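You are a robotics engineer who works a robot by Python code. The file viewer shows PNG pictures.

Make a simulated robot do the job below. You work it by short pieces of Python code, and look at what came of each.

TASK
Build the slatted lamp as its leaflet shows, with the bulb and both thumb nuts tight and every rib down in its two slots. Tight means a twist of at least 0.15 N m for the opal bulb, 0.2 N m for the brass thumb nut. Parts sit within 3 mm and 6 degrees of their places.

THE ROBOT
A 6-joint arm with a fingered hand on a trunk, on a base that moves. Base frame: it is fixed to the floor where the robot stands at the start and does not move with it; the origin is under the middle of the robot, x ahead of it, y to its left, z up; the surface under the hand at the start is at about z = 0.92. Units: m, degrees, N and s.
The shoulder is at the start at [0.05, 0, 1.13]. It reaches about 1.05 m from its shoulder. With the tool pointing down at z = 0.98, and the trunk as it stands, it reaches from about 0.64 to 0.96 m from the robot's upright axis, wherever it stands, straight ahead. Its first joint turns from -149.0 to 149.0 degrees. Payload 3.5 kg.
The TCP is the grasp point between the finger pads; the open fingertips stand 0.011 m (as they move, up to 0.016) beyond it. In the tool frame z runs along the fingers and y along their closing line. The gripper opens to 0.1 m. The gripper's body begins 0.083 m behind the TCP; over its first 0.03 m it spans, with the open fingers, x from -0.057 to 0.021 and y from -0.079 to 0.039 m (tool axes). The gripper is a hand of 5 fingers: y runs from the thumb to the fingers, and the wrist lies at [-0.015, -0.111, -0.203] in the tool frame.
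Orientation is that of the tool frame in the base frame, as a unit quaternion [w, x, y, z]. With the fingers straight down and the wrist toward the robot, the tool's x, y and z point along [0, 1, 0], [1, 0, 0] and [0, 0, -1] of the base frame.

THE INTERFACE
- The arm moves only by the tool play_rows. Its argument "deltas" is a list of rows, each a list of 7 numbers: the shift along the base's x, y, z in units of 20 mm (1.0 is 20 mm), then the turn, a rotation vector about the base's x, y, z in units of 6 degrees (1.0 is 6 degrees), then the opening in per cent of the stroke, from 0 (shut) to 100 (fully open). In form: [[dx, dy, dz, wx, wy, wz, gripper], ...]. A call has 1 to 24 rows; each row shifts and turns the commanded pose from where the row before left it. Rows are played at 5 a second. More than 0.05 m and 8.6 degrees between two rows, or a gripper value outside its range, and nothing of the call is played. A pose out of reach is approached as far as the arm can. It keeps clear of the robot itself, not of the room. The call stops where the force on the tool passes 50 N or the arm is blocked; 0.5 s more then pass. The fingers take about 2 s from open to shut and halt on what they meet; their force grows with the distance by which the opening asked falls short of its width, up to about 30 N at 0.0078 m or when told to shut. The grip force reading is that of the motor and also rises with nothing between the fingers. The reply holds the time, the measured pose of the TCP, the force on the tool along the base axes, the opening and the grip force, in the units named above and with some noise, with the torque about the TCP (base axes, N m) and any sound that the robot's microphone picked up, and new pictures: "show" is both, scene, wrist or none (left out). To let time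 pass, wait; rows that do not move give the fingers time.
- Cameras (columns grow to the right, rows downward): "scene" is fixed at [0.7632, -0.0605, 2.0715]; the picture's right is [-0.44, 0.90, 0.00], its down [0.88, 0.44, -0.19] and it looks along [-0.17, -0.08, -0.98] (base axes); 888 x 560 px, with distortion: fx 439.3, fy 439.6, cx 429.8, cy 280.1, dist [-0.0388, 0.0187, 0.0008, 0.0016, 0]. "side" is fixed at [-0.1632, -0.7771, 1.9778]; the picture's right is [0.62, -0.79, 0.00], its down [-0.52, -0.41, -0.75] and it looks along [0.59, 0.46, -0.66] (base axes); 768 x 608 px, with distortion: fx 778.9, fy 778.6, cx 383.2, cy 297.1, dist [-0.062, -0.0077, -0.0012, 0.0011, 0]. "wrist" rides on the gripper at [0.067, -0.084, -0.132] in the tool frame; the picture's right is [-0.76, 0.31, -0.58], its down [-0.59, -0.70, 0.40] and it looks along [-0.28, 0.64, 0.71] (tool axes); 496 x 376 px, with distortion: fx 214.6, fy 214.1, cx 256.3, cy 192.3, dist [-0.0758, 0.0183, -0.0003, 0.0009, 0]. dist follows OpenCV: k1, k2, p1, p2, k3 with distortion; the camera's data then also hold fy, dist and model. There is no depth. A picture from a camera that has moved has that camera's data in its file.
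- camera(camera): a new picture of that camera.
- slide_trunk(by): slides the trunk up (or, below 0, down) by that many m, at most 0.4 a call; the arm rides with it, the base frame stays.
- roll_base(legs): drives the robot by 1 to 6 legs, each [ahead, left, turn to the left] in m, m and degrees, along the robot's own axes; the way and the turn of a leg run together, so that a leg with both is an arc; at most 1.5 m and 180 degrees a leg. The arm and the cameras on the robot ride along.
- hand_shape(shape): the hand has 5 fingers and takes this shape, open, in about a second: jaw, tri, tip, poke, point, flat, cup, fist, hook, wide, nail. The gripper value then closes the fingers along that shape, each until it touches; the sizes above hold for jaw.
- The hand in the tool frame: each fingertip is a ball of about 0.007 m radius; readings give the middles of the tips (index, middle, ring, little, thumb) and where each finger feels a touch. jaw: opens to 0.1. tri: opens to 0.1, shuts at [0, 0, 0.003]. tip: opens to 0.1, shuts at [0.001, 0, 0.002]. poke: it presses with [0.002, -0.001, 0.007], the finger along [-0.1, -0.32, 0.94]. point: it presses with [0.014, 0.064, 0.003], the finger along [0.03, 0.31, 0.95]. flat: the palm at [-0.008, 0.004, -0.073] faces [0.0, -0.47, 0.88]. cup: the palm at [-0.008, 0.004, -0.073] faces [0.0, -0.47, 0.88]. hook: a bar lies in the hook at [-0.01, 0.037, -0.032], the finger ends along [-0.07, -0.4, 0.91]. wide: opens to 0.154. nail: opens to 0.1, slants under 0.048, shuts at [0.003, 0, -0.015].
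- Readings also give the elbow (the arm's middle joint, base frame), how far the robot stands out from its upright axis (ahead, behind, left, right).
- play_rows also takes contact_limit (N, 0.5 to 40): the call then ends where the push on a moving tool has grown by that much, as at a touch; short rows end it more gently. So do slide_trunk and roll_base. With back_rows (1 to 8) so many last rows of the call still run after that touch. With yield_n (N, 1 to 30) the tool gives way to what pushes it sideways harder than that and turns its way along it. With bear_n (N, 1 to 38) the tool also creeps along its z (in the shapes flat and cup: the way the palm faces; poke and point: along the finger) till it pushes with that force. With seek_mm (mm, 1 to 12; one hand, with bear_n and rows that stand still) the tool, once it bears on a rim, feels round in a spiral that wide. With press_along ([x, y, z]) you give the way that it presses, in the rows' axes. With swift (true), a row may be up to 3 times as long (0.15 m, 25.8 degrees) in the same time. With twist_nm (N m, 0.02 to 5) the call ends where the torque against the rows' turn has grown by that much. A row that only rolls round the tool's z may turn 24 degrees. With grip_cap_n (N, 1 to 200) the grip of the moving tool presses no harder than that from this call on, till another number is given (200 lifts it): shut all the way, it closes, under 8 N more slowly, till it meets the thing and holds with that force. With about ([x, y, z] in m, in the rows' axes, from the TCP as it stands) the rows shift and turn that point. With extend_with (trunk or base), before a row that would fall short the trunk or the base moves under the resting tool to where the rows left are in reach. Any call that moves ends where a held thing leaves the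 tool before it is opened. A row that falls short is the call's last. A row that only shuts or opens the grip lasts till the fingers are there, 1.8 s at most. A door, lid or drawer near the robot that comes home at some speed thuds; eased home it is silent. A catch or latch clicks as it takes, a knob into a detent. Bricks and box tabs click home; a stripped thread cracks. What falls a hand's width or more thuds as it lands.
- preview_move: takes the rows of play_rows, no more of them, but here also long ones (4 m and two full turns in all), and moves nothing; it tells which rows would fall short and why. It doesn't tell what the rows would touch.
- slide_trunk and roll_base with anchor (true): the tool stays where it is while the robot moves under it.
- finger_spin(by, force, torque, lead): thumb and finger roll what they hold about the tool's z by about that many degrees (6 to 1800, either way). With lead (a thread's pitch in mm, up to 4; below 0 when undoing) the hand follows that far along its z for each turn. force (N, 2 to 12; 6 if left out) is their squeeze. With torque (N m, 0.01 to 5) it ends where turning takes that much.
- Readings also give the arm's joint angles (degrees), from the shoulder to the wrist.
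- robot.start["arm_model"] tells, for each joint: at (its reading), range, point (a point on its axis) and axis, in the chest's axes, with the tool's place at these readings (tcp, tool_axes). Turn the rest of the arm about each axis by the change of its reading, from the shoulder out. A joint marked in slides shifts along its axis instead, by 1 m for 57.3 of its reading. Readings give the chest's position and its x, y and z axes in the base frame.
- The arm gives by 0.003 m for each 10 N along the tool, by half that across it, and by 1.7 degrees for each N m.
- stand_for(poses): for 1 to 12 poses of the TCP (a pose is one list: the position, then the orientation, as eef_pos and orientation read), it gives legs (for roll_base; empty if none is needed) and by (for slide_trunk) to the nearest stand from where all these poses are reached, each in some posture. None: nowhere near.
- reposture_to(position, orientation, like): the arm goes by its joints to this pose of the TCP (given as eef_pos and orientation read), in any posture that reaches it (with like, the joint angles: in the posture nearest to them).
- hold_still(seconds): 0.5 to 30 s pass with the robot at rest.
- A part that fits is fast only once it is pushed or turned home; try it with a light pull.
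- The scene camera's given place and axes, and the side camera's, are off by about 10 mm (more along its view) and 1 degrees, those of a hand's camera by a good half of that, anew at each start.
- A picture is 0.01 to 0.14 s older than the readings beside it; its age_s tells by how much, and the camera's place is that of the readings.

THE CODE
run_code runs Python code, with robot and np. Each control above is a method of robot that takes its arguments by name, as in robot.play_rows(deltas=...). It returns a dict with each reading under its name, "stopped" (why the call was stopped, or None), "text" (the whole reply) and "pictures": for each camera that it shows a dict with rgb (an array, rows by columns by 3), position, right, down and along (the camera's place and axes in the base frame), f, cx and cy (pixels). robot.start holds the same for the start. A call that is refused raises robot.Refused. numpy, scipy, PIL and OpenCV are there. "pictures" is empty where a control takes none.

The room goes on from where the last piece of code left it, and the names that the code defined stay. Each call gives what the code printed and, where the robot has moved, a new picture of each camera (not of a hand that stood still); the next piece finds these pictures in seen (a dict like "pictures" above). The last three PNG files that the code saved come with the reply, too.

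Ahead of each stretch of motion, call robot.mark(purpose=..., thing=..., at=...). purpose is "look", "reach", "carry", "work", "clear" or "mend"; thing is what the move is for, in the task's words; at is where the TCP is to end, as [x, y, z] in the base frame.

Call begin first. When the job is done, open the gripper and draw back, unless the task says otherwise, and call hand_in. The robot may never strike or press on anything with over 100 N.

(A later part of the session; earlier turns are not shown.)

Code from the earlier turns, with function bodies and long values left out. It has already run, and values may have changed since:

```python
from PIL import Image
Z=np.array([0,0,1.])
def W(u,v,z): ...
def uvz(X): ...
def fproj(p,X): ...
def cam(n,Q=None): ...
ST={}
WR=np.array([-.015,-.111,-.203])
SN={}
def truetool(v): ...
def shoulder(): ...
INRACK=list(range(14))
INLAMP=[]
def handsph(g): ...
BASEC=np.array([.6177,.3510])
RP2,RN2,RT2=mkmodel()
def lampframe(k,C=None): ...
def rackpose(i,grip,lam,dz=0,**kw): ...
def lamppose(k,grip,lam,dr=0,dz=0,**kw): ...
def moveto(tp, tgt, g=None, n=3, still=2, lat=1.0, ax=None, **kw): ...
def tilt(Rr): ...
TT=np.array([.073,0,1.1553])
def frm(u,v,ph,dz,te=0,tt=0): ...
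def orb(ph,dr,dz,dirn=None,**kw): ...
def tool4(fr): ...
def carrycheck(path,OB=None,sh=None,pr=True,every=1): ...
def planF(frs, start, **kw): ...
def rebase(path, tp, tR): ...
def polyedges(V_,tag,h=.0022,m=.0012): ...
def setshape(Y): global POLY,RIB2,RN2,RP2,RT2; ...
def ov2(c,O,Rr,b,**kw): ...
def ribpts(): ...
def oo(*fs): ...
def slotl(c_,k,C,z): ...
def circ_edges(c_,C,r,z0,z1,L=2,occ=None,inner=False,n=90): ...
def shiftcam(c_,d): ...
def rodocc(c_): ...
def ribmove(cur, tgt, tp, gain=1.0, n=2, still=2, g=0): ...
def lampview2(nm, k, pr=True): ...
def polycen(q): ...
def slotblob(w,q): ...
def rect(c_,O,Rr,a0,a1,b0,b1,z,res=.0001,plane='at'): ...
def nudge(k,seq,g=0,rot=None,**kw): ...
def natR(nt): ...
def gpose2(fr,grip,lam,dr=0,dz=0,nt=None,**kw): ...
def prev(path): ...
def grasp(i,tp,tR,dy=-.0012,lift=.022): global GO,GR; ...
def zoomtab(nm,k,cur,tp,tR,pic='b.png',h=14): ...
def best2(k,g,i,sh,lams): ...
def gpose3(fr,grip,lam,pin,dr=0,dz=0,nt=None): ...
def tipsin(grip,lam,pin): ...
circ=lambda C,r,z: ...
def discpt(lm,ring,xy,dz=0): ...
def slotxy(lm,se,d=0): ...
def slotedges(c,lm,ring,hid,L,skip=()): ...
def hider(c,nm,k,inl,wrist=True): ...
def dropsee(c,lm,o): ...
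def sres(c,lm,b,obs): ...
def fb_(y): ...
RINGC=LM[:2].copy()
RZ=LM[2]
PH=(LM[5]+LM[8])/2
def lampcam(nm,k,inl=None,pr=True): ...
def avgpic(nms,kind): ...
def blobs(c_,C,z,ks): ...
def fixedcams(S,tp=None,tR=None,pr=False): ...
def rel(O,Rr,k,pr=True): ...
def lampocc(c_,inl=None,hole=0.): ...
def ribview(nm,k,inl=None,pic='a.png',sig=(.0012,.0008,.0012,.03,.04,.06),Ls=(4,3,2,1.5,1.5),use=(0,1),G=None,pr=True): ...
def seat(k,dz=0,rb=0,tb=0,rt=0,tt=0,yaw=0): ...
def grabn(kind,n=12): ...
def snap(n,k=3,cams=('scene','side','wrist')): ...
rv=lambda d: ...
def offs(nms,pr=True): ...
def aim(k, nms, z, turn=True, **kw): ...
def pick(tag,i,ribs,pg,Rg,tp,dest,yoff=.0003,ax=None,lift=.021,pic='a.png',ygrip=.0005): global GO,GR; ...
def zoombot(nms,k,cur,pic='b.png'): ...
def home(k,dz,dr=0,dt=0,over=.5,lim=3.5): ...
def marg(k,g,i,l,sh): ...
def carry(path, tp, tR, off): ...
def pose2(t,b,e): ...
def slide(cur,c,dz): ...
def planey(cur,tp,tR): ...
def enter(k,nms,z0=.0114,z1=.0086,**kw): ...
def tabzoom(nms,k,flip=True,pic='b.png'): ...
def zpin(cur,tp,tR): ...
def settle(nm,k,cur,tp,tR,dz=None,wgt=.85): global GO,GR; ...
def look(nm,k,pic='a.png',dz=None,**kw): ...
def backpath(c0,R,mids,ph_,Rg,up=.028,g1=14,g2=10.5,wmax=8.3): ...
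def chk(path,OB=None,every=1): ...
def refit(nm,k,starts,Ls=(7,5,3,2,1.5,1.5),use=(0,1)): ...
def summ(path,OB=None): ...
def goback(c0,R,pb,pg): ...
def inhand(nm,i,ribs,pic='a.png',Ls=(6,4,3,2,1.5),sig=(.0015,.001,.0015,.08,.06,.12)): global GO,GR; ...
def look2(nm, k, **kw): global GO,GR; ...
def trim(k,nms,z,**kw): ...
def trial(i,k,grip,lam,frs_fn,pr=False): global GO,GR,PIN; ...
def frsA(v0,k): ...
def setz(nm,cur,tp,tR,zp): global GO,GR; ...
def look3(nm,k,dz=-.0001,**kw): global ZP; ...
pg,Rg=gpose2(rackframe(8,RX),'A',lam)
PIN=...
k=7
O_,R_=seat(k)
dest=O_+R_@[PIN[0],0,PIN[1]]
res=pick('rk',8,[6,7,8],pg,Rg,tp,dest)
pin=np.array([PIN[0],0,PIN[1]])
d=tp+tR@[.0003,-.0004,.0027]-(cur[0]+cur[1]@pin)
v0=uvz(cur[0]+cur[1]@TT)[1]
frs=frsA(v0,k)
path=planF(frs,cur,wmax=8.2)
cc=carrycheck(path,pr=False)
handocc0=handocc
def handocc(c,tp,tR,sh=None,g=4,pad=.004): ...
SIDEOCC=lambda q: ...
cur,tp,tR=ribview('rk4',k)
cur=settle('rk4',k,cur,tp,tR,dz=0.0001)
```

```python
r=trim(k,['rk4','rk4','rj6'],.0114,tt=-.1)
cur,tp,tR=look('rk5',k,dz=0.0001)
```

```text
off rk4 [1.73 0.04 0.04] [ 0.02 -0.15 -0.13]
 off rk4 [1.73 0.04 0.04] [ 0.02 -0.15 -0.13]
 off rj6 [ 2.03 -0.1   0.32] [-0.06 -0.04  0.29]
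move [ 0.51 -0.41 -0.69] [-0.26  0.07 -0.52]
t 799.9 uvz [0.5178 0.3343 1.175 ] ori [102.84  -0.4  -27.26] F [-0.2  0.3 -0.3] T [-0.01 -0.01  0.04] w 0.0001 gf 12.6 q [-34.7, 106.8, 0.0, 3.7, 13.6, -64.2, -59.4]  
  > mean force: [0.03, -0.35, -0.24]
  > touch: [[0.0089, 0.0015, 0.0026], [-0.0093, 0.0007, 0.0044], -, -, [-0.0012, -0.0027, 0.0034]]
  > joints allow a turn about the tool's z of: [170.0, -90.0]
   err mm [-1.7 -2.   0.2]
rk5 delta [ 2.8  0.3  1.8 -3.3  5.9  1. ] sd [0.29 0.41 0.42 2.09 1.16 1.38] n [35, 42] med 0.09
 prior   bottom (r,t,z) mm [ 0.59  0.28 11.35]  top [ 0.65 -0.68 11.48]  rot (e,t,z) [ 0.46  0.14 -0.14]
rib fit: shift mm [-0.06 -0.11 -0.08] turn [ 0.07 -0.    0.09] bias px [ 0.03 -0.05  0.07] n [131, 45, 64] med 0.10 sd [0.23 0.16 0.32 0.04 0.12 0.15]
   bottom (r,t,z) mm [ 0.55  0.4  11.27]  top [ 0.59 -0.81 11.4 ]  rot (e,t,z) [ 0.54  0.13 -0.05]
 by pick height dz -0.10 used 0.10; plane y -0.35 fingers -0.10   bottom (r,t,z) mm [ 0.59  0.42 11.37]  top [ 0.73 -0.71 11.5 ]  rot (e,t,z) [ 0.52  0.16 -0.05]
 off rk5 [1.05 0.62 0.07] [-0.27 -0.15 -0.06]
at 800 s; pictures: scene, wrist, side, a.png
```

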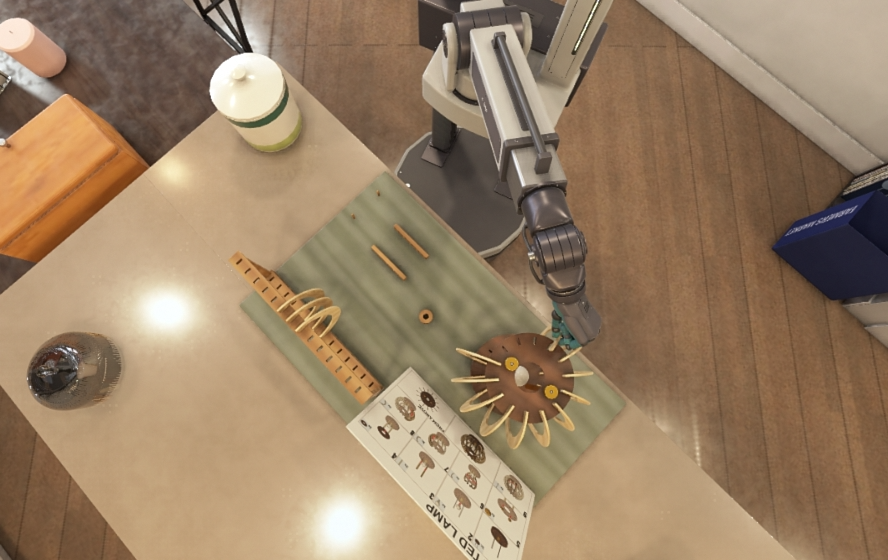

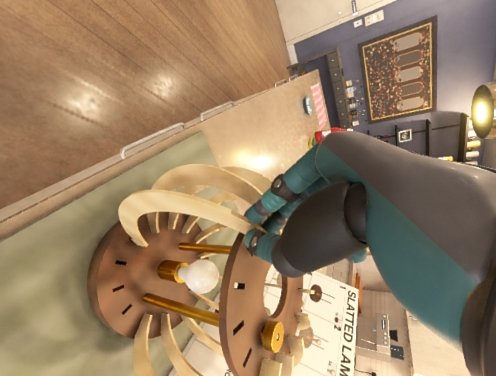

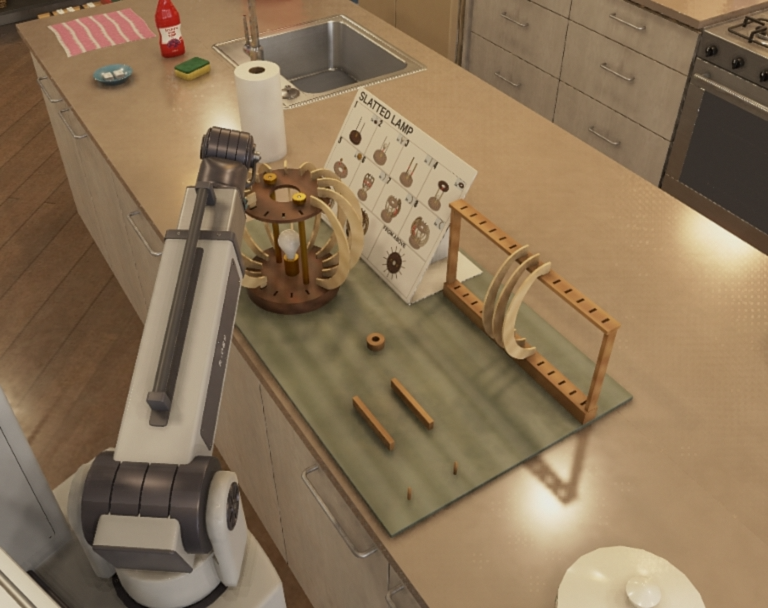

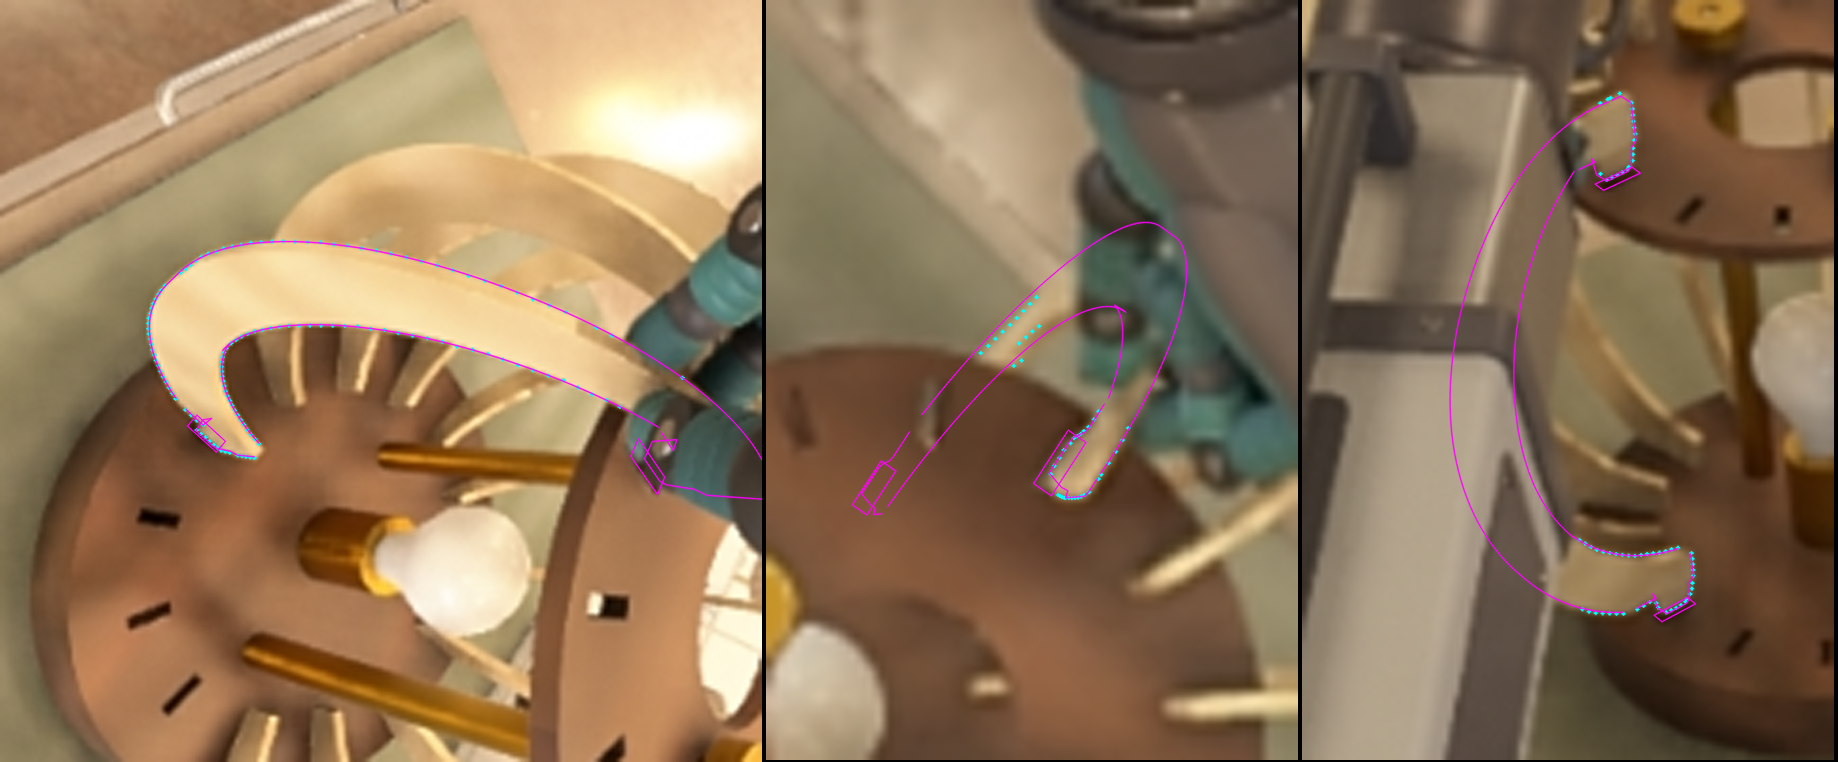

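```python
r=trim(k,['rk4','rk5'],.0113,tt=-.1)
cur,tp,tR=look('rk6',k,dz=0.0001)
```

```text
off rk4 [1.73 0.04 0.04] [ 0.02 -0.15 -0.13]
 off rk5 [1.05 0.62 0.07] [-0.27 -0.15 -0.06]
move [-0.47  0.42 -0.03] [-0.17 -0.06  0.08]
t 800.6 uvz [0.5196 0.3344 1.1757] ori [102.76  -0.04 -26.99] F [-0.5 -0.6 -0.2] T [0.02 0.01 0.01] w 0.0001 gf 11.7 q [-34.5, 106.7, 0.0, 3.7, 14.1, -64.1, -59.5]  
  > mean force: [0.45, 0.03, 0.29]
  > touch: [[0.0091, 0.0015, 0.0018], [-0.0087, 0.0007, 0.0038], -, -, [-0.0011, -0.0033, 0.0024]]
  > joints allow a turn about the tool's z of: [170.0, -90.0]
   err mm [-0.3 -1.6  0.9]
rk6 delta [ 2.  -0.1  1.2 -2.4  4.4  3.6] sd [0.3  0.52 0.43 2.31 1.2  1.46] n [30, 42] med 0.09
 prior   bottom (r,t,z) mm [ 0.91 -0.17 11.78]  top [ 0.45 -0.15 11.92]  rot (e,t,z) [ 0.17 -0.02  0.04]
rib fit: shift mm [-0.3  -0.19 -0.11] turn [ 0.09 -0.07 -0.08] bias px [ 0.03 -0.06  0.04] n [131, 43, 66] med 0.10 sd [0.25 0.17 0.32 0.05 0.13 0.15]
   bottom (r,t,z) mm [ 0.86 -0.02 11.65]  top [ 0.16 -0.28 11.79]  rot (e,t,z) [ 0.26 -0.09 -0.04]
 by pick height dz -0.08 used 0.10; plane y -0.26 fingers -0.10   bottom (r,t,z) mm [ 0.9   0.01 11.75]  top [ 0.3  -0.19 11.89]  rot (e,t,z) [ 0.24 -0.06 -0.04]
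 off rk6 [0.96 0.31 0.59] [-0.11 -0.01 -0.05]
at 801 s; pictures: scene, wrist, side, a.png
```

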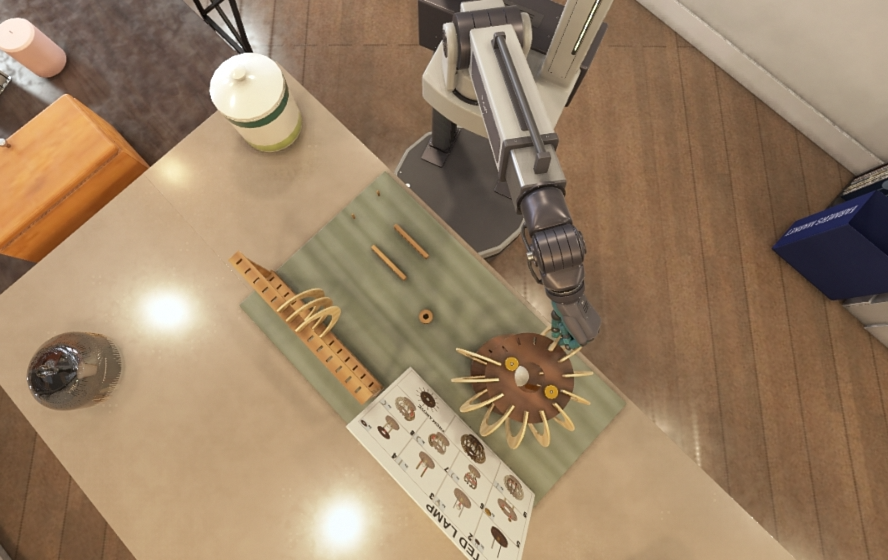

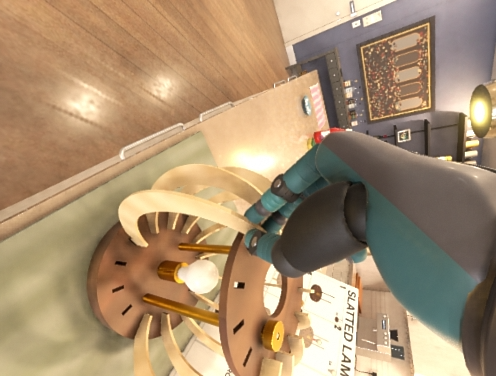

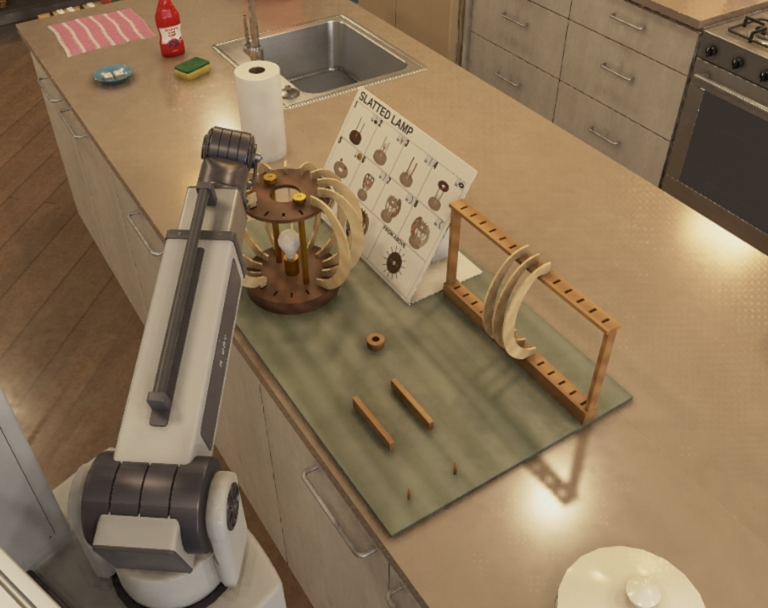

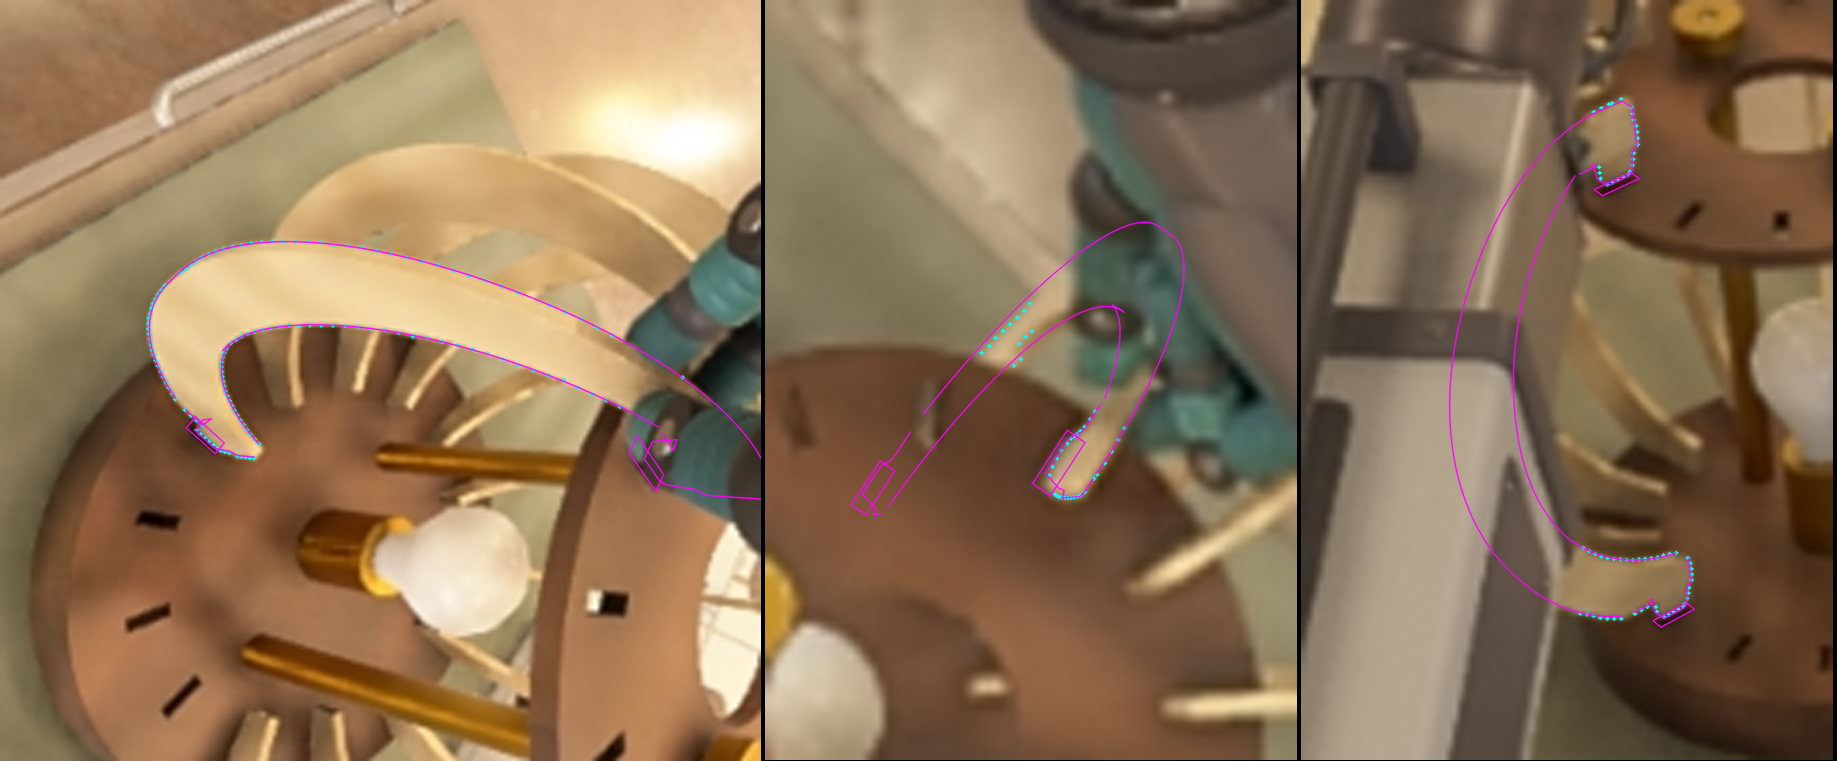

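```python
r=nudge(k,[(-.1,0,-.6),(-.1,0,-1.6),(-.1,0,-2.8),(-.1,0,-2.8),(-.1,0,-2.8)])
cur,tp,tR=look('rk7',k,dz=0.0001)
```

```text
t 801.9 uvz [0.5192 0.3351 1.1719] ori [102.76  -0.04 -26.99] F [ 0.1  0.7 -0.5] T [-0.    0.01 -0.03] w 0.0001 gf 12.3 q [-34.6, 106.5, 0.0, 3.7, 14.1, -63.9, -59.5]  
  > mean force: [0.15, 0.09, -0.65]
  > touch: [[0.0093, 0.0017, 0.0023], [-0.0086, 0.0006, 0.004], -, -, [-0.0015, -0.003, 0.0024]]
  > joints allow a turn about the tool's z of: [170.0, -90.0]
   err mm [-0.9 -0.9 -0.1]
rk7 delta [ 2.1  1.6  1.1 -2.5  4.9  3.8] sd [0.31 0.48 0.43 2.36 1.29 1.5 ] n [35, 42] med 0.10
 prior   bottom (r,t,z) mm [ 1.2  -0.19  8.78]  top [ 0.42 -0.46  8.92]  rot (e,t,z) [ 0.26 -0.11 -0.12]
rib fit: shift mm [-0.16  0.02  0.06] turn [0.36 0.04 0.18] bias px [ 0.05 -0.06  0.08] n [125, 45, 62] med 0.09 sd [0.24 0.16 0.33 0.05 0.12 0.15]
   bottom (r,t,z) mm [0.89 1.09 8.86]  top [ 0.24 -0.42  8.99]  rot (e,t,z) [ 0.63 -0.07  0.06]
 by pick height dz -0.24 used 0.10; plane y -0.38 fingers 0.05   bottom (r,t,z) mm [0.93 1.12 8.96]  top [ 0.38 -0.32  9.09]  rot (e,t,z) [ 0.61 -0.04  0.06]
 off rk7 [0.72 0.59 0.44] [-0.14  0.04 -0.13]
at 802 s; pictures: scene, wrist, side, a.png
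```

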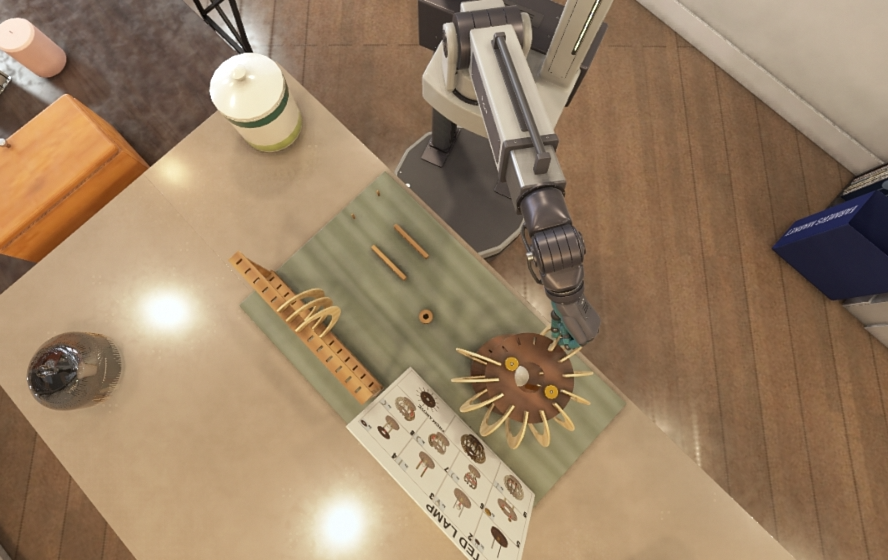

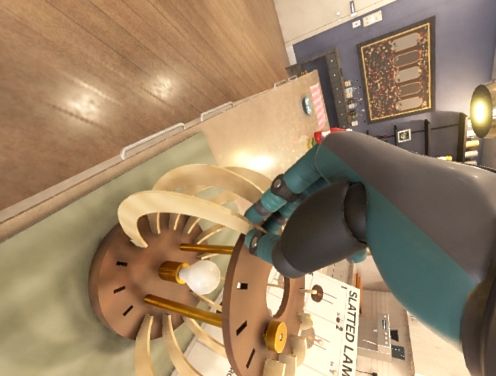

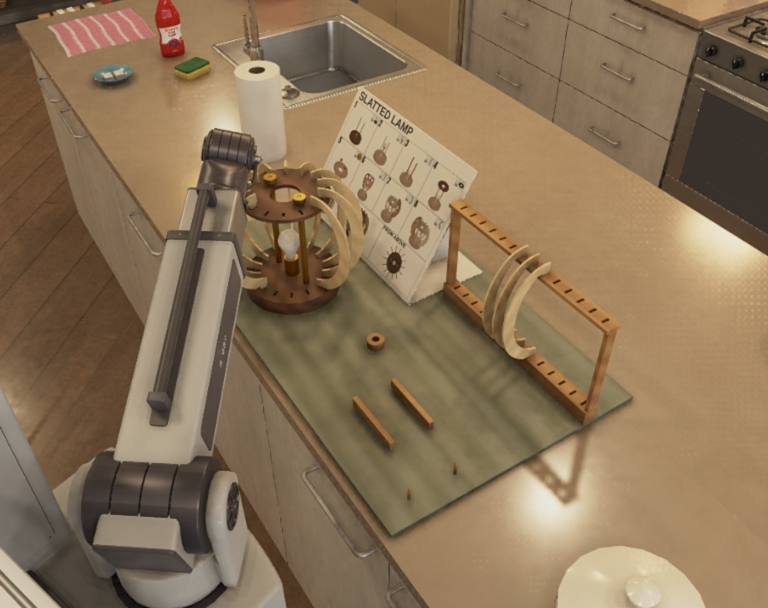

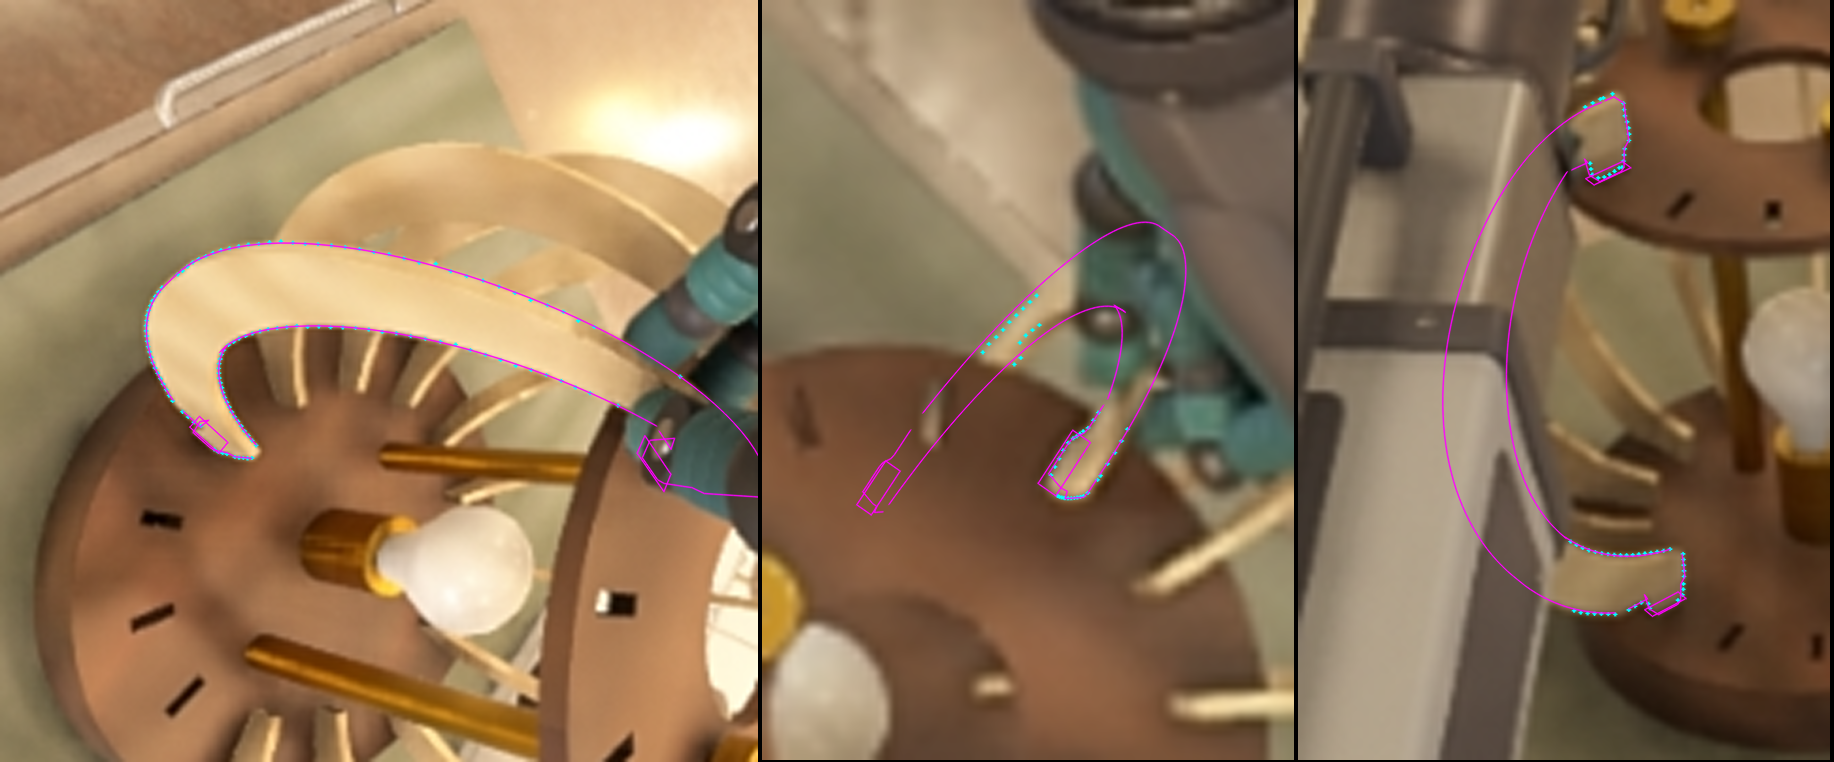

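```python
r=home(k,9.1,-.1,0.0,over=.4,lim=3)
cur,tp,tR=look('rk8',k,dz=0.0001)
```

```text
t 803.4 uvz [0.5193 0.3352 1.1618] ori [102.76  -0.04 -26.99] F [-0.3 -0.7  1.7] T [-0.01  0.03 -0.05] w 0.0001 gf 11.5 q [-34.6, 105.5, 0.0, 3.5, 14.2, -62.9, -59.8]  
  > mean force: [-0.39, -0.04, 1.14]
  > touch: [[0.0082, 0.0027, 0.0013], [-0.0084, 0.0011, 0.0041], -, -, [-0.0005, -0.0026, 0.0023]]
  > joints allow a turn about the tool's z of: [180.0, -90.0]
   err mm [-0.9 -0.8 -0.7]
rk8 delta [ 1.   0.4  2.2 -0.9  3.2  3.6] sd [0.36 0.4  0.44 2.14 1.4  1.51] n [33, 42] med 0.08
 prior   bottom (r,t,z) mm [ 1.    1.12 -0.35]  top [ 0.73 -0.04 -0.21]  rot (e,t,z) [0.52 0.04 0.02]
rib fit: shift mm [-0.64 -0.47 -0.24] turn [-0.12 -0.07  0.21] bias px [ 0.06 -0.15  0.11] n [116, 36, 45] med 0.10 sd [0.29 0.21 0.39 0.05 0.15 0.16]
   bottom (r,t,z) mm [ 0.61  0.14 -0.62]  top [ 0.1  -0.62 -0.49]  rot (e,t,z) [ 0.41 -0.03  0.23]
 by pick height dz -0.07 used 0.10; plane y -0.01 fingers 0.05   bottom (r,t,z) mm [ 0.65  0.17 -0.52]  top [ 0.24 -0.53 -0.39]  rot (e,t,z) [ 0.39 -0.    0.23]
 off rk8 [0.3  0.22 0.6 ] [-0.05 -0.03 -0.17]
at 803 s; pictures: scene, wrist, side, a.png
```

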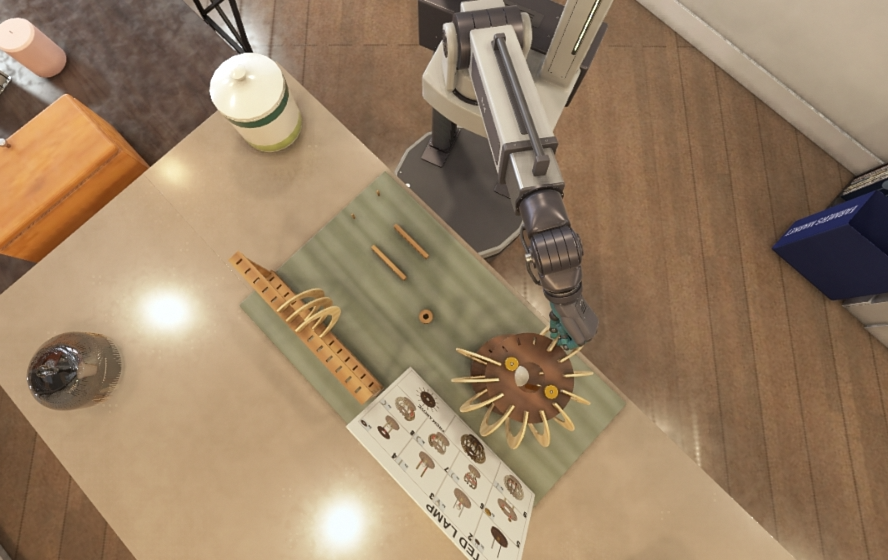

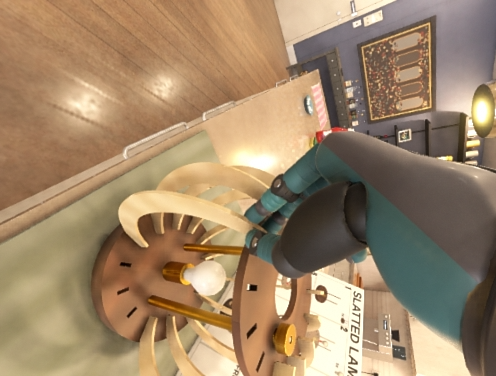

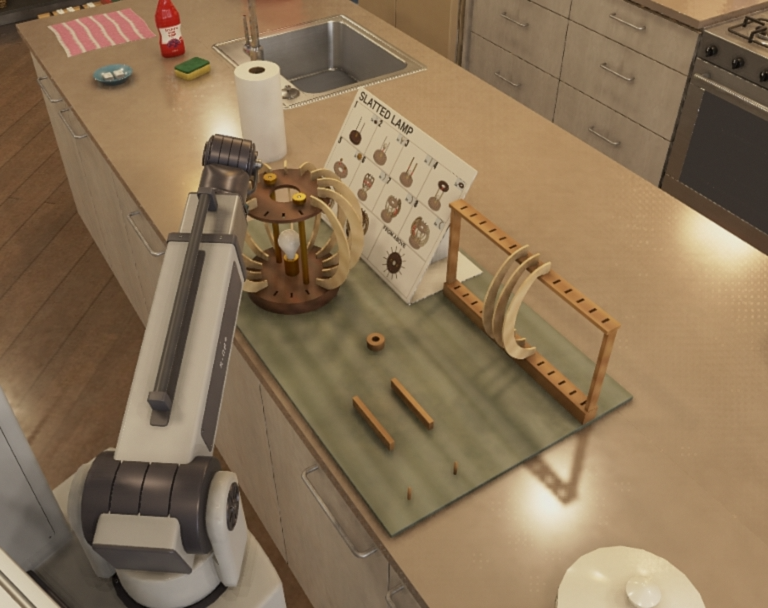

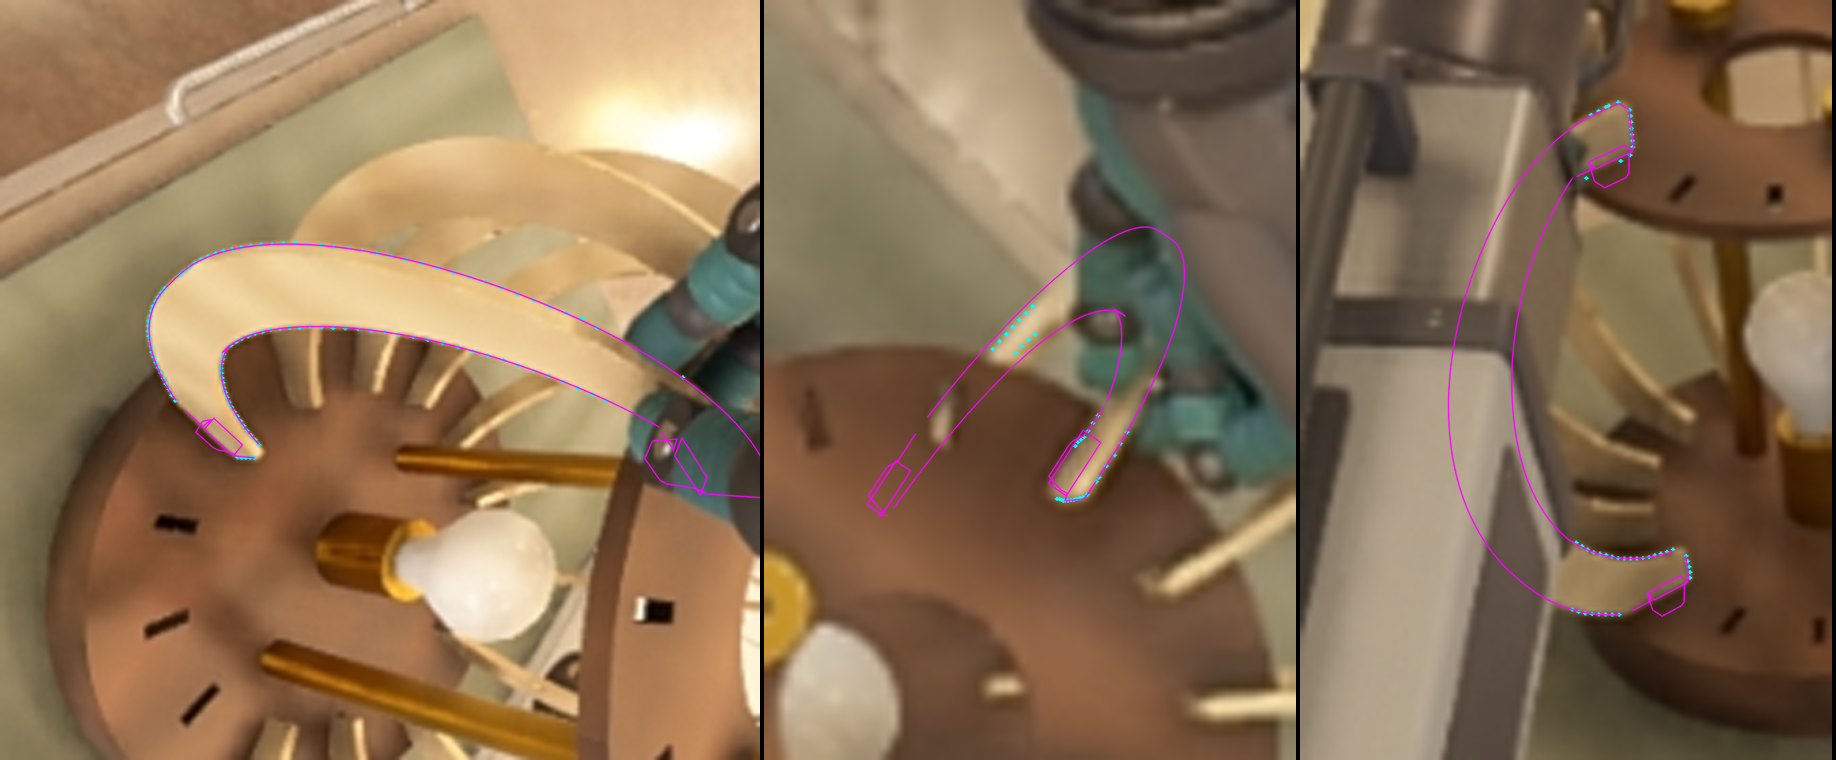

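```python
SIDEOCC=None
INLAMP.append(7); c0,R=ST['cp'].copy()+Z*.0005,ST['cR'].copy()
def frsB(v0,k):
    phi=PH+k*360/14
    f=[frm(.83,v0,180,.024),frm(.788,v0+.004,186,.029),frm(.76,.02,208,.032),frm(.70,.13,min(phi-15,240),.03)]
    f+=[orb(phi+6,.055,.026,phi-5),orb(phi+1,.022,.023,phi-1),orb(phi,.003,.018),seat(k,.0128)]
    return f
for lam in(14,20,26): trial(5,10,'B',lam,frsB,pr=lam==20)
```

```text
5 10 B 14 pick [-83.   4.  14.] [ 17. 127.] n 16 (array([14.6, 46.8]), (0.0018186531559359707, 'rib', 'lamp'), (0.01635163620389764, 'index', 'nuts')) end [ 4.  4. 13.] [31. 75.]
[ 0.835 -0.097  1.189] [-83.   4.  20.] [ 19. 164.] [(11, 'rib', 'rackframe'), (22, 'rib', 'slats'), (20, 'thumb', 'ribs')]
[ 0.797 -0.097  1.193] [-81.   4.  20.] [ 19. 130.] [(23, 'rib', 'ribs'), (25, 'rib', 'slats'), (42, 'thumb', 'ribs')]
[ 0.768 -0.092  1.197] [-75.   4.  20.] [21. 92.] [(19, 'rib', 'ribs'), (29, 'rib', 'slats'), (64, 'thumb', 'ribs')]
[ 0.758 -0.06   1.198] [-68.   4.  20.] [24. 81.] [(22, 'rib', 'ribs'), (30, 'rib', 'slats'), (69, 'index', 'ribs')]
[ 0.753 -0.023  1.199] [-62.   4.  20.] [26. 80.] [(31, 'rib', 'slats'), (34, 'rib', 'ribs'), (73, 'index', 'ribs')]
[0.746 0.013 1.199] [-55.   4.  20.] [28. 77.] [(31, 'rib', 'slats'), (70, 'rib', 'ribs'), (89, 'index', 'ribs')]
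[0.735 0.04  1.199] [-47.   4.  20.] [30. 68.] [(31, 'rib', 'slats'), (98, 'rib', 'ribs'), (111, 'index', 'ribs')]
[0.724 0.064 1.198] [-39.   4.  20.] [29. 58.] [(31, 'rib', 'slats'), (102, 'rib', 'leaflet'), (121, 'index', 'rackframe')]
[0.71  0.087 1.198] [-32.   4.  20.] [29. 48.] [(30, 'rib', 'slats'), (92, 'rib', 'leaflet'), (133, 'index', 'rackframe')]
[0.695 0.112 1.197] [-24.   4.  20.] [29. 40.] [(30, 'rib', 'slats'), (90, 'rib', 'leaflet'), (122, 'thumb', 'lampribs')]
[0.673 0.14  1.196] [-16.   4.  20.] [29. 32.] [(29, 'rib', 'slats'), (58, 'rib', 'lampribs'), (96, 'thumb', 'lampribs')]
[0.648 0.167 1.195] [-9.  4. 20.] [29. 24.] [(28, 'rib', 'slats'), (33, 'rib', 'lampribs'), (76, 'thumb', 'lampribs')]
[0.625 0.197 1.194] [-3.  4. 20.] [29. 23.] [(26, 'rib', 'slats'), (33, 'rib', 'lampribs'), (56, 'index', 'lampribs')]
[0.613 0.232 1.191] [ 2.  4. 20.] [30. 35.] [(13, 'rib', 'lamp'), (24, 'rib', 'slats'), (38, 'thumb', 'lamp')]
[0.612 0.261 1.183] [ 4.  5. 20.] [31. 51.] [(5, 'rib', 'lamp'), (7, 'rib', 'nuts'), (18, 'thumb', 'lamp')]
[0.612 0.263 1.18 ] [ 4.  5. 19.] [31. 52.] [(2, 'rib', 'lamp'), (6, 'rib', 'nuts'), (15, 'thumb', 'lamp')]
5 10 B 20 pick [-83.   4.  20.] [ 21. 152.] n 16 (array([18.7, 23.3]), (0.0018186531559360704, 'rib', 'lamp'), (0.014718051929392326, 'thumb', 'lamp')) end [ 4.  5. 19.] [31. 52.]
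5 10 B 26 pick [-83.   5.  26.] [ 25. 154.] n 15 (array([23. , -0.8]), (0.0018186531559363011, 'rib', 'lamp'), (0.013139250248583877, 'thumb', 'lamp')) end [ 4.  5. 25.] [32. 29.]
at 803 s; pictures: none, as the robot has not moved
```

```python
svL,svR=list(INLAMP),list(INRACK)
def frsB(v0,k):
    phi=PH+k*360/14
    if k==10: return [frm(.83,v0,180,.024),frm(.788,v0+.004,186,.029),frm(.76,.02,208,.032),frm(.70,.125,240,.03),orb(phi+5,.06,.026,phi-5),orb(phi+1,.022,.023,phi-1),orb(phi,.003,.018),seat(k,.0128)]
    if k==9: return [frm(.83,v0,180,.024),frm(.785,v0+.004,183,.029),frm(.73,.03,192,.032),frm(.63,.14,210,.03),orb(phi+2,.07,.026,phi-10),orb(phi,.025,.023,phi-2),orb(phi,.003,.018),seat(k,.0128)]
    if k==8: return [frm(.83,v0,180,.024),frm(.785,v0+.004,181,.029),frm(.70,.05,186,.032),frm(.57,.16,196,.03),orb(phi+8,.095,.027,phi-9),orb(phi+1,.05,.025,phi-3),orb(phi,.02,.022,phi-1),orb(phi,.003,.018),seat(k,.0128)]
INLAMP.append(10); INRACK.remove(5)
for lam in(16,20,24): trial(6,9,'B',lam,frsB,pr=lam==20)
INLAMP.append(9); INRACK.remove(6)
for lam in(18,22,26): trial(7,8,'B',lam,frsB,pr=lam==22)
def frsA8(v0,k):
    phi=PH+k*360/14
    return [frm(.83,v0,180,.024),frm(.775,v0+.005,180,.029),frm(.67,.08,184,.03),frm(.56,.17,192,.028),orb(phi+6,.085,.027,phi-12),orb(phi+1,.045,.025,phi-4),orb(phi,.02,.022,phi-1),orb(phi,.003,.018),seat(k,.0128)]
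for lam in(26,30,34): trial(7,8,'A',lam,frsA8)
INLAMP[:]=svL; INRACK[:]=svR
```

```text
6 9 B 16 pick [-83.   4.  16.] [ 17. 125.] n 15 (array([12.5, 47.7]), (0.001864221011042607, 'rib', 'lamp'), (0.01597928009474499, 'thumb', 'lamp')) end [-22.   4.  16.] [30. 91.]
[ 0.834 -0.069  1.189] [-83.   4.  20.] [ 18. 155.] [(11, 'rib', 'rackframe'), (22, 'rib', 'slats'), (20, 'thumb', 'ribs')]
[ 0.794 -0.069  1.193] [-82.   4.  20.] [ 17. 140.] [(23, 'rib', 'ribs'), (26, 'rib', 'slats'), (44, 'thumb', 'ribs')]
[ 0.76  -0.062  1.197] [-79.   4.  20.] [ 17. 106.] [(24, 'rib', 'ribs'), (29, 'rib', 'slats'), (70, 'thumb', 'ribs')]
[ 0.74  -0.028  1.198] [-76.   4.  20.] [16. 98.] [(31, 'rib', 'slats'), (38, 'rib', 'ribs'), (84, 'index', 'ribs')]
[0.725 0.008 1.199] [-73.   4.  20.] [15. 98.] [(31, 'rib', 'slats'), (71, 'rib', 'ribs'), (103, 'index', 'ribs')]
[0.703 0.041 1.199] [-69.   4.  20.] [15. 92.] [(31, 'rib', 'slats'), (111, 'rib', 'ribs'), (134, 'index', 'ribs')]
[0.677 0.071 1.199] [-64.   4.  20.] [15. 80.] [(31, 'rib', 'slats'), (126, 'rib', 'leaflet'), (147, 'thumb', 'lampribs')]
[0.649 0.099 1.198] [-59.   4.  20.] [16. 68.] [(30, 'rib', 'slats'), (107, 'rib', 'lampribs'), (120, 'thumb', 'lampribs')]
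[0.621 0.127 1.197] [-54.   4.  20.] [17. 57.] [(30, 'rib', 'slats'), (76, 'rib', 'lampribs'), (96, 'thumb', 'lampribs')]
[0.591 0.154 1.196] [-48.   4.  20.] [18. 45.] [(29, 'rib', 'slats'), (42, 'rib', 'lampribs'), (77, 'thumb', 'lampribs')]
[0.56  0.178 1.195] [-41.   4.  20.] [20. 32.] [(27, 'rib', 'slats'), (33, 'rib', 'lampribs'), (75, 'thumb', 'lampribs')]
[0.542 0.209 1.193] [-33.   4.  20.] [23. 30.] [(26, 'rib', 'slats'), (46, 'rib', 'lamp'), (68, 'index', 'lampribs')]
[0.557 0.244 1.191] [-25.   4.  20.] [29. 49.] [(14, 'rib', 'lamp'), (23, 'rib', 'slats'), (41, 'thumb', 'lamp')]
[0.573 0.273 1.184] [-22.   5.  20.] [32. 72.] [(6, 'rib', 'lamp'), (16, 'rib', 'slats'), (19, 'thumb', 'lamp')]
[0.574 0.274 1.18 ] [-22.   5.  20.] [32. 73.] [(2, 'rib', 'lamp'), (12, 'rib', 'slats'), (15, 'thumb', 'lamp')]
6 9 B 20 pick [-83.   4.  20.] [ 20. 142.] n 15 (array([15.1, 29.7]), (0.0018642210110425038, 'rib', 'lamp'), (0.014730219252198067, 'thumb', 'lamp')) end [-22.   5.  20.] [32. 73.]
6 9 B 24 pick [-83.   5.  24.] [ 22. 158.] n 15 (array([17.7, 11.6]), (0.0018642210110422948, 'rib', 'lamp'), (0.013648136347624261, 'thumb', 'lamp')) end [-22.   5.  23.] [32. 55.]
7 8 B 18 pick [-83.   4.  18.] [ 17. 122.] n 17 (array([ 0. , 78.4]), (0.00189073524651261, 'rib', 'lamp'), (0.01531758525122797, 'thumb', 'lamp')) end [-48.   4.  18.] [ 12. 149.]
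[ 0.832 -0.041  1.189] [-83.   5.  22.] [ 18. 151.] [(11, 'rib', 'rackframe'), (22, 'rib', 'slats'), (30, 'thumb', 'rackframe')]
[ 0.794 -0.041  1.192] [-82.   5.  22.] [ 16. 147.] [(26, 'rib', 'slats'), (36, 'rib', 'rackframe'), (59, 'index', 'rackframe')]
[ 0.757 -0.035  1.196] [-81.   5.  22.] [ 15. 117.] [(29, 'rib', 'slats'), (72, 'rib', 'rackframe'), (93, 'index', 'rackframe')]
[ 0.729 -0.01   1.197] [-80.   5.  22.] [ 13. 103.] [(30, 'rib', 'slats'), (100, 'rib', 'rackframe'), (121, 'index', 'rackframe')]
[0.706 0.02  1.198] [-78.   5.  22.] [11. 98.] [(31, 'rib', 'slats'), (122, 'rib', 'rackframe'), (142, 'index', 'rackframe')]
[0.681 0.049 1.198] [-77.   5.  22.] [ 9. 93.] [(31, 'rib', 'slats'), (141, 'rib', 'leaflet'), (162, 'thumb', 'lampribs')]
[0.652 0.074 1.198] [-75.   5.  22.] [ 8. 85.] [(31, 'rib', 'slats'), (129, 'rib', 'lampribs'), (136, 'thumb', 'lampribs')]
[0.622 0.098 1.198] [-72.   5.  22.] [ 6. 77.] [(31, 'rib', 'slats'), (106, 'rib', 'lampribs'), (116, 'thumb', 'lampribs')]
[0.592 0.122 1.197] [-70.   5.  22.] [ 5. 71.] [(30, 'rib', 'slats'), (80, 'rib', 'lampribs'), (101, 'thumb', 'lampribs')]
[0.562 0.147 1.196] [-68.   5.  22.] [ 4. 67.] [(30, 'rib', 'slats'), (58, 'rib', 'lampribs'), (91, 'thumb', 'lampribs')]
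[0.533 0.171 1.196] [-65.   5.  22.] [ 3. 66.] [(29, 'rib', 'slats'), (48, 'rib', 'lampribs'), (76, 'thumb', 'lampribs')]
[0.502 0.194 1.195] [-62.   5.  22.] [ 2. 65.] [(28, 'rib', 'slats'), (33, 'rib', 'lampribs'), (77, 'thumb', 'lampribs')]
[0.479 0.222 1.194] [-58.   5.  22.] [ 3. 71.] [(27, 'rib', 'slats'), (44, 'rib', 'lampribs'), (82, 'index', 'lampribs')]
[0.491 0.255 1.192] [-53.   5.  22.] [ 7. 92.] [(25, 'rib', 'slats'), (42, 'rib', 'lamp'), (65, 'index', 'lampribs')]
[0.518 0.282 1.19 ] [-49.   5.  22.] [ 11. 116.] [(13, 'rib', 'lamp'), (23, 'rib', 'slats'), (39, 'index', 'lamp')]
[0.541 0.298 1.183] [-48.   5.  22.] [ 14. 133.] [(6, 'rib', 'lamp'), (16, 'rib', 'slats'), (18, 'thumb', 'lamp')]
[0.543 0.3   1.179] [-48.   5.  22.] [ 14. 134.] [(2, 'rib', 'lamp'), (12, 'rib', 'slats'), (14, 'thumb', 'lamp')]
7 8 B 22 pick [-83.   5.  22.] [ 20. 138.] n 17 (array([ 1.9, 64.6]), (0.00189073524651293, 'rib', 'lamp'), (0.014154053117796318, 'thumb', 'lamp')) end [-48.   5.  22.] [ 14. 134.]
7 8 B 26 pick [-83.   5.  26.] [ 22. 155.] n 17 (array([ 3.8, 51.1]), (0.0018907352465130384, 'rib', 'lamp'), (0.013401376914118114, 'thumb', 'lamp')) end [-47.   6.  26.] [ 16. 118.]
7 8 A 26 pick [ 97.  -1. -26.] [ 15. 165.] n 17 (array([  5.5, -21.1]), (0.0018907352465129677, 'rib', 'lamp'), (0.013656287930221087, 'thumb', 'lamp')) end [133.  -2. -26.] [11. 91.]
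7 8 A 30 pick [ 97.  -2. -30.] [ 21. 148.] n 17 (array([  9.3, -38.5]), (0.0018907352465130653, 'rib', 'lamp'), (0.013149223843057483, 'thumb', 'lamp')) end [133.  -2. -30.] [16. 73.]
7 8 A 34 pick [ 98.  -3. -34.] [ 28. 129.] n 17 (array([ 13.3, -55.8]), (0.001890735246512751, 'rib', 'lamp'), (0.013342997421881383, 'thumb', 'lamp')) end [133.  -3. -34.] [22. 54.]
at 803 s; pictures: none, as the robot has not moved
```

```python
from PIL import ImageDraw
def simview(k,grip,lam,inl,which='wrist',scl=3.0,box=(40,110,320,376)):
    fr=seat(k,.012); p,Rt=gpose2(fr,grip,lam); w=dict(cam('rk8')); tp0,tR0=truetool('rk8'); D=Rt@tR0.T
    if which=='wrist':
        w['position']=p+D@(w['position']-tp0)
        for a in('right','down','along'): w[a]=D@w[a]
    else: w=fixedcams(SN['rk8'])[1]
    im=Image.new('RGB',(int((box[2]-box[0])*scl),int((box[3]-box[1])*scl)),'white'); dr=ImageDraw.Draw(im); tf=lambda X:[tuple(a) for a in (fproj(w,X)-box[:2])*scl]
    t=np.linspace(0,2*np.pi,80)
    dr.polygon(tf(np.array([W(BASEC[0]+.095*np.cos(a),BASEC[1]+.095*np.sin(a),.9615) for a in t])),fill=(150,100,70))
    items=[(j,seat(j)) for j in inl]+[(k,fr)]; items.sort(key=lambda a:-np.linalg.norm(a[1][0]+a[1][1]@[.13,0,1.06]-w['position']))
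    for j in range(14):
        if j not in inl: dr.polygon([tuple(a) for a in (slotl(w,j,BASEC,.9615)-box[:2])*scl],fill='black')
    for j,(O,Rr) in items:
        for s_ in(-.002,.002): dr.polygon(tf(O+np.c_[RP2[:,0],np.full(len(RP2),s_),RP2[:,1]]@Rr.T),fill=(255,120,120) if j==k else (230,210,150),outline='gray')
    dr.line(tf(np.array([W(RINGC[0]+.0875*np.cos(a),RINGC[1]+.0875*np.sin(a),RZ) for a in t])),fill='blue')
    for a,r_ in [(a,r_) for v in handsph(4).values() for a,r_ in v]+[(WR+Rt.T@(shoulder()-p-Rt@WR)*s,.045) for s in np.linspace(0,.6,20)]*(which!='wrist'):
        X=p+Rt@a; dist=(X-w['position'])@w['along']
        if dist>.04: q=tf(X[None])[0]; rr=r_*w['f']/dist*scl; dr.ellipse([q[0]-rr,q[1]-rr,q[0]+rr,q[1]+rr],outline='green')
    return im
L0=list(INLAMP)
ims=[simview(10,'B',20,L0,scl=2.2),simview(9,'B',22,L0+[10],scl=2.2),simview(8,'B',24,L0+[10,9],scl=2.2)]
ims2=[simview(10,'B',20,L0,'side',3.08,(190,130,390,320)),simview(9,'B',22,L0+[10],'side',3.08,(190,130,390,320)),simview(8,'B',24,L0+[10,9],'side',3.08,(190,130,390,320))]
A=Image.new('RGB',(1850,1175),'white')
for j in range(3): A.paste(ims[j],(616*j,0)); A.paste(ims2[j],(616*j,588))
A.save('a.png')
```

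```text
at 803 s; pictures: a.png
```

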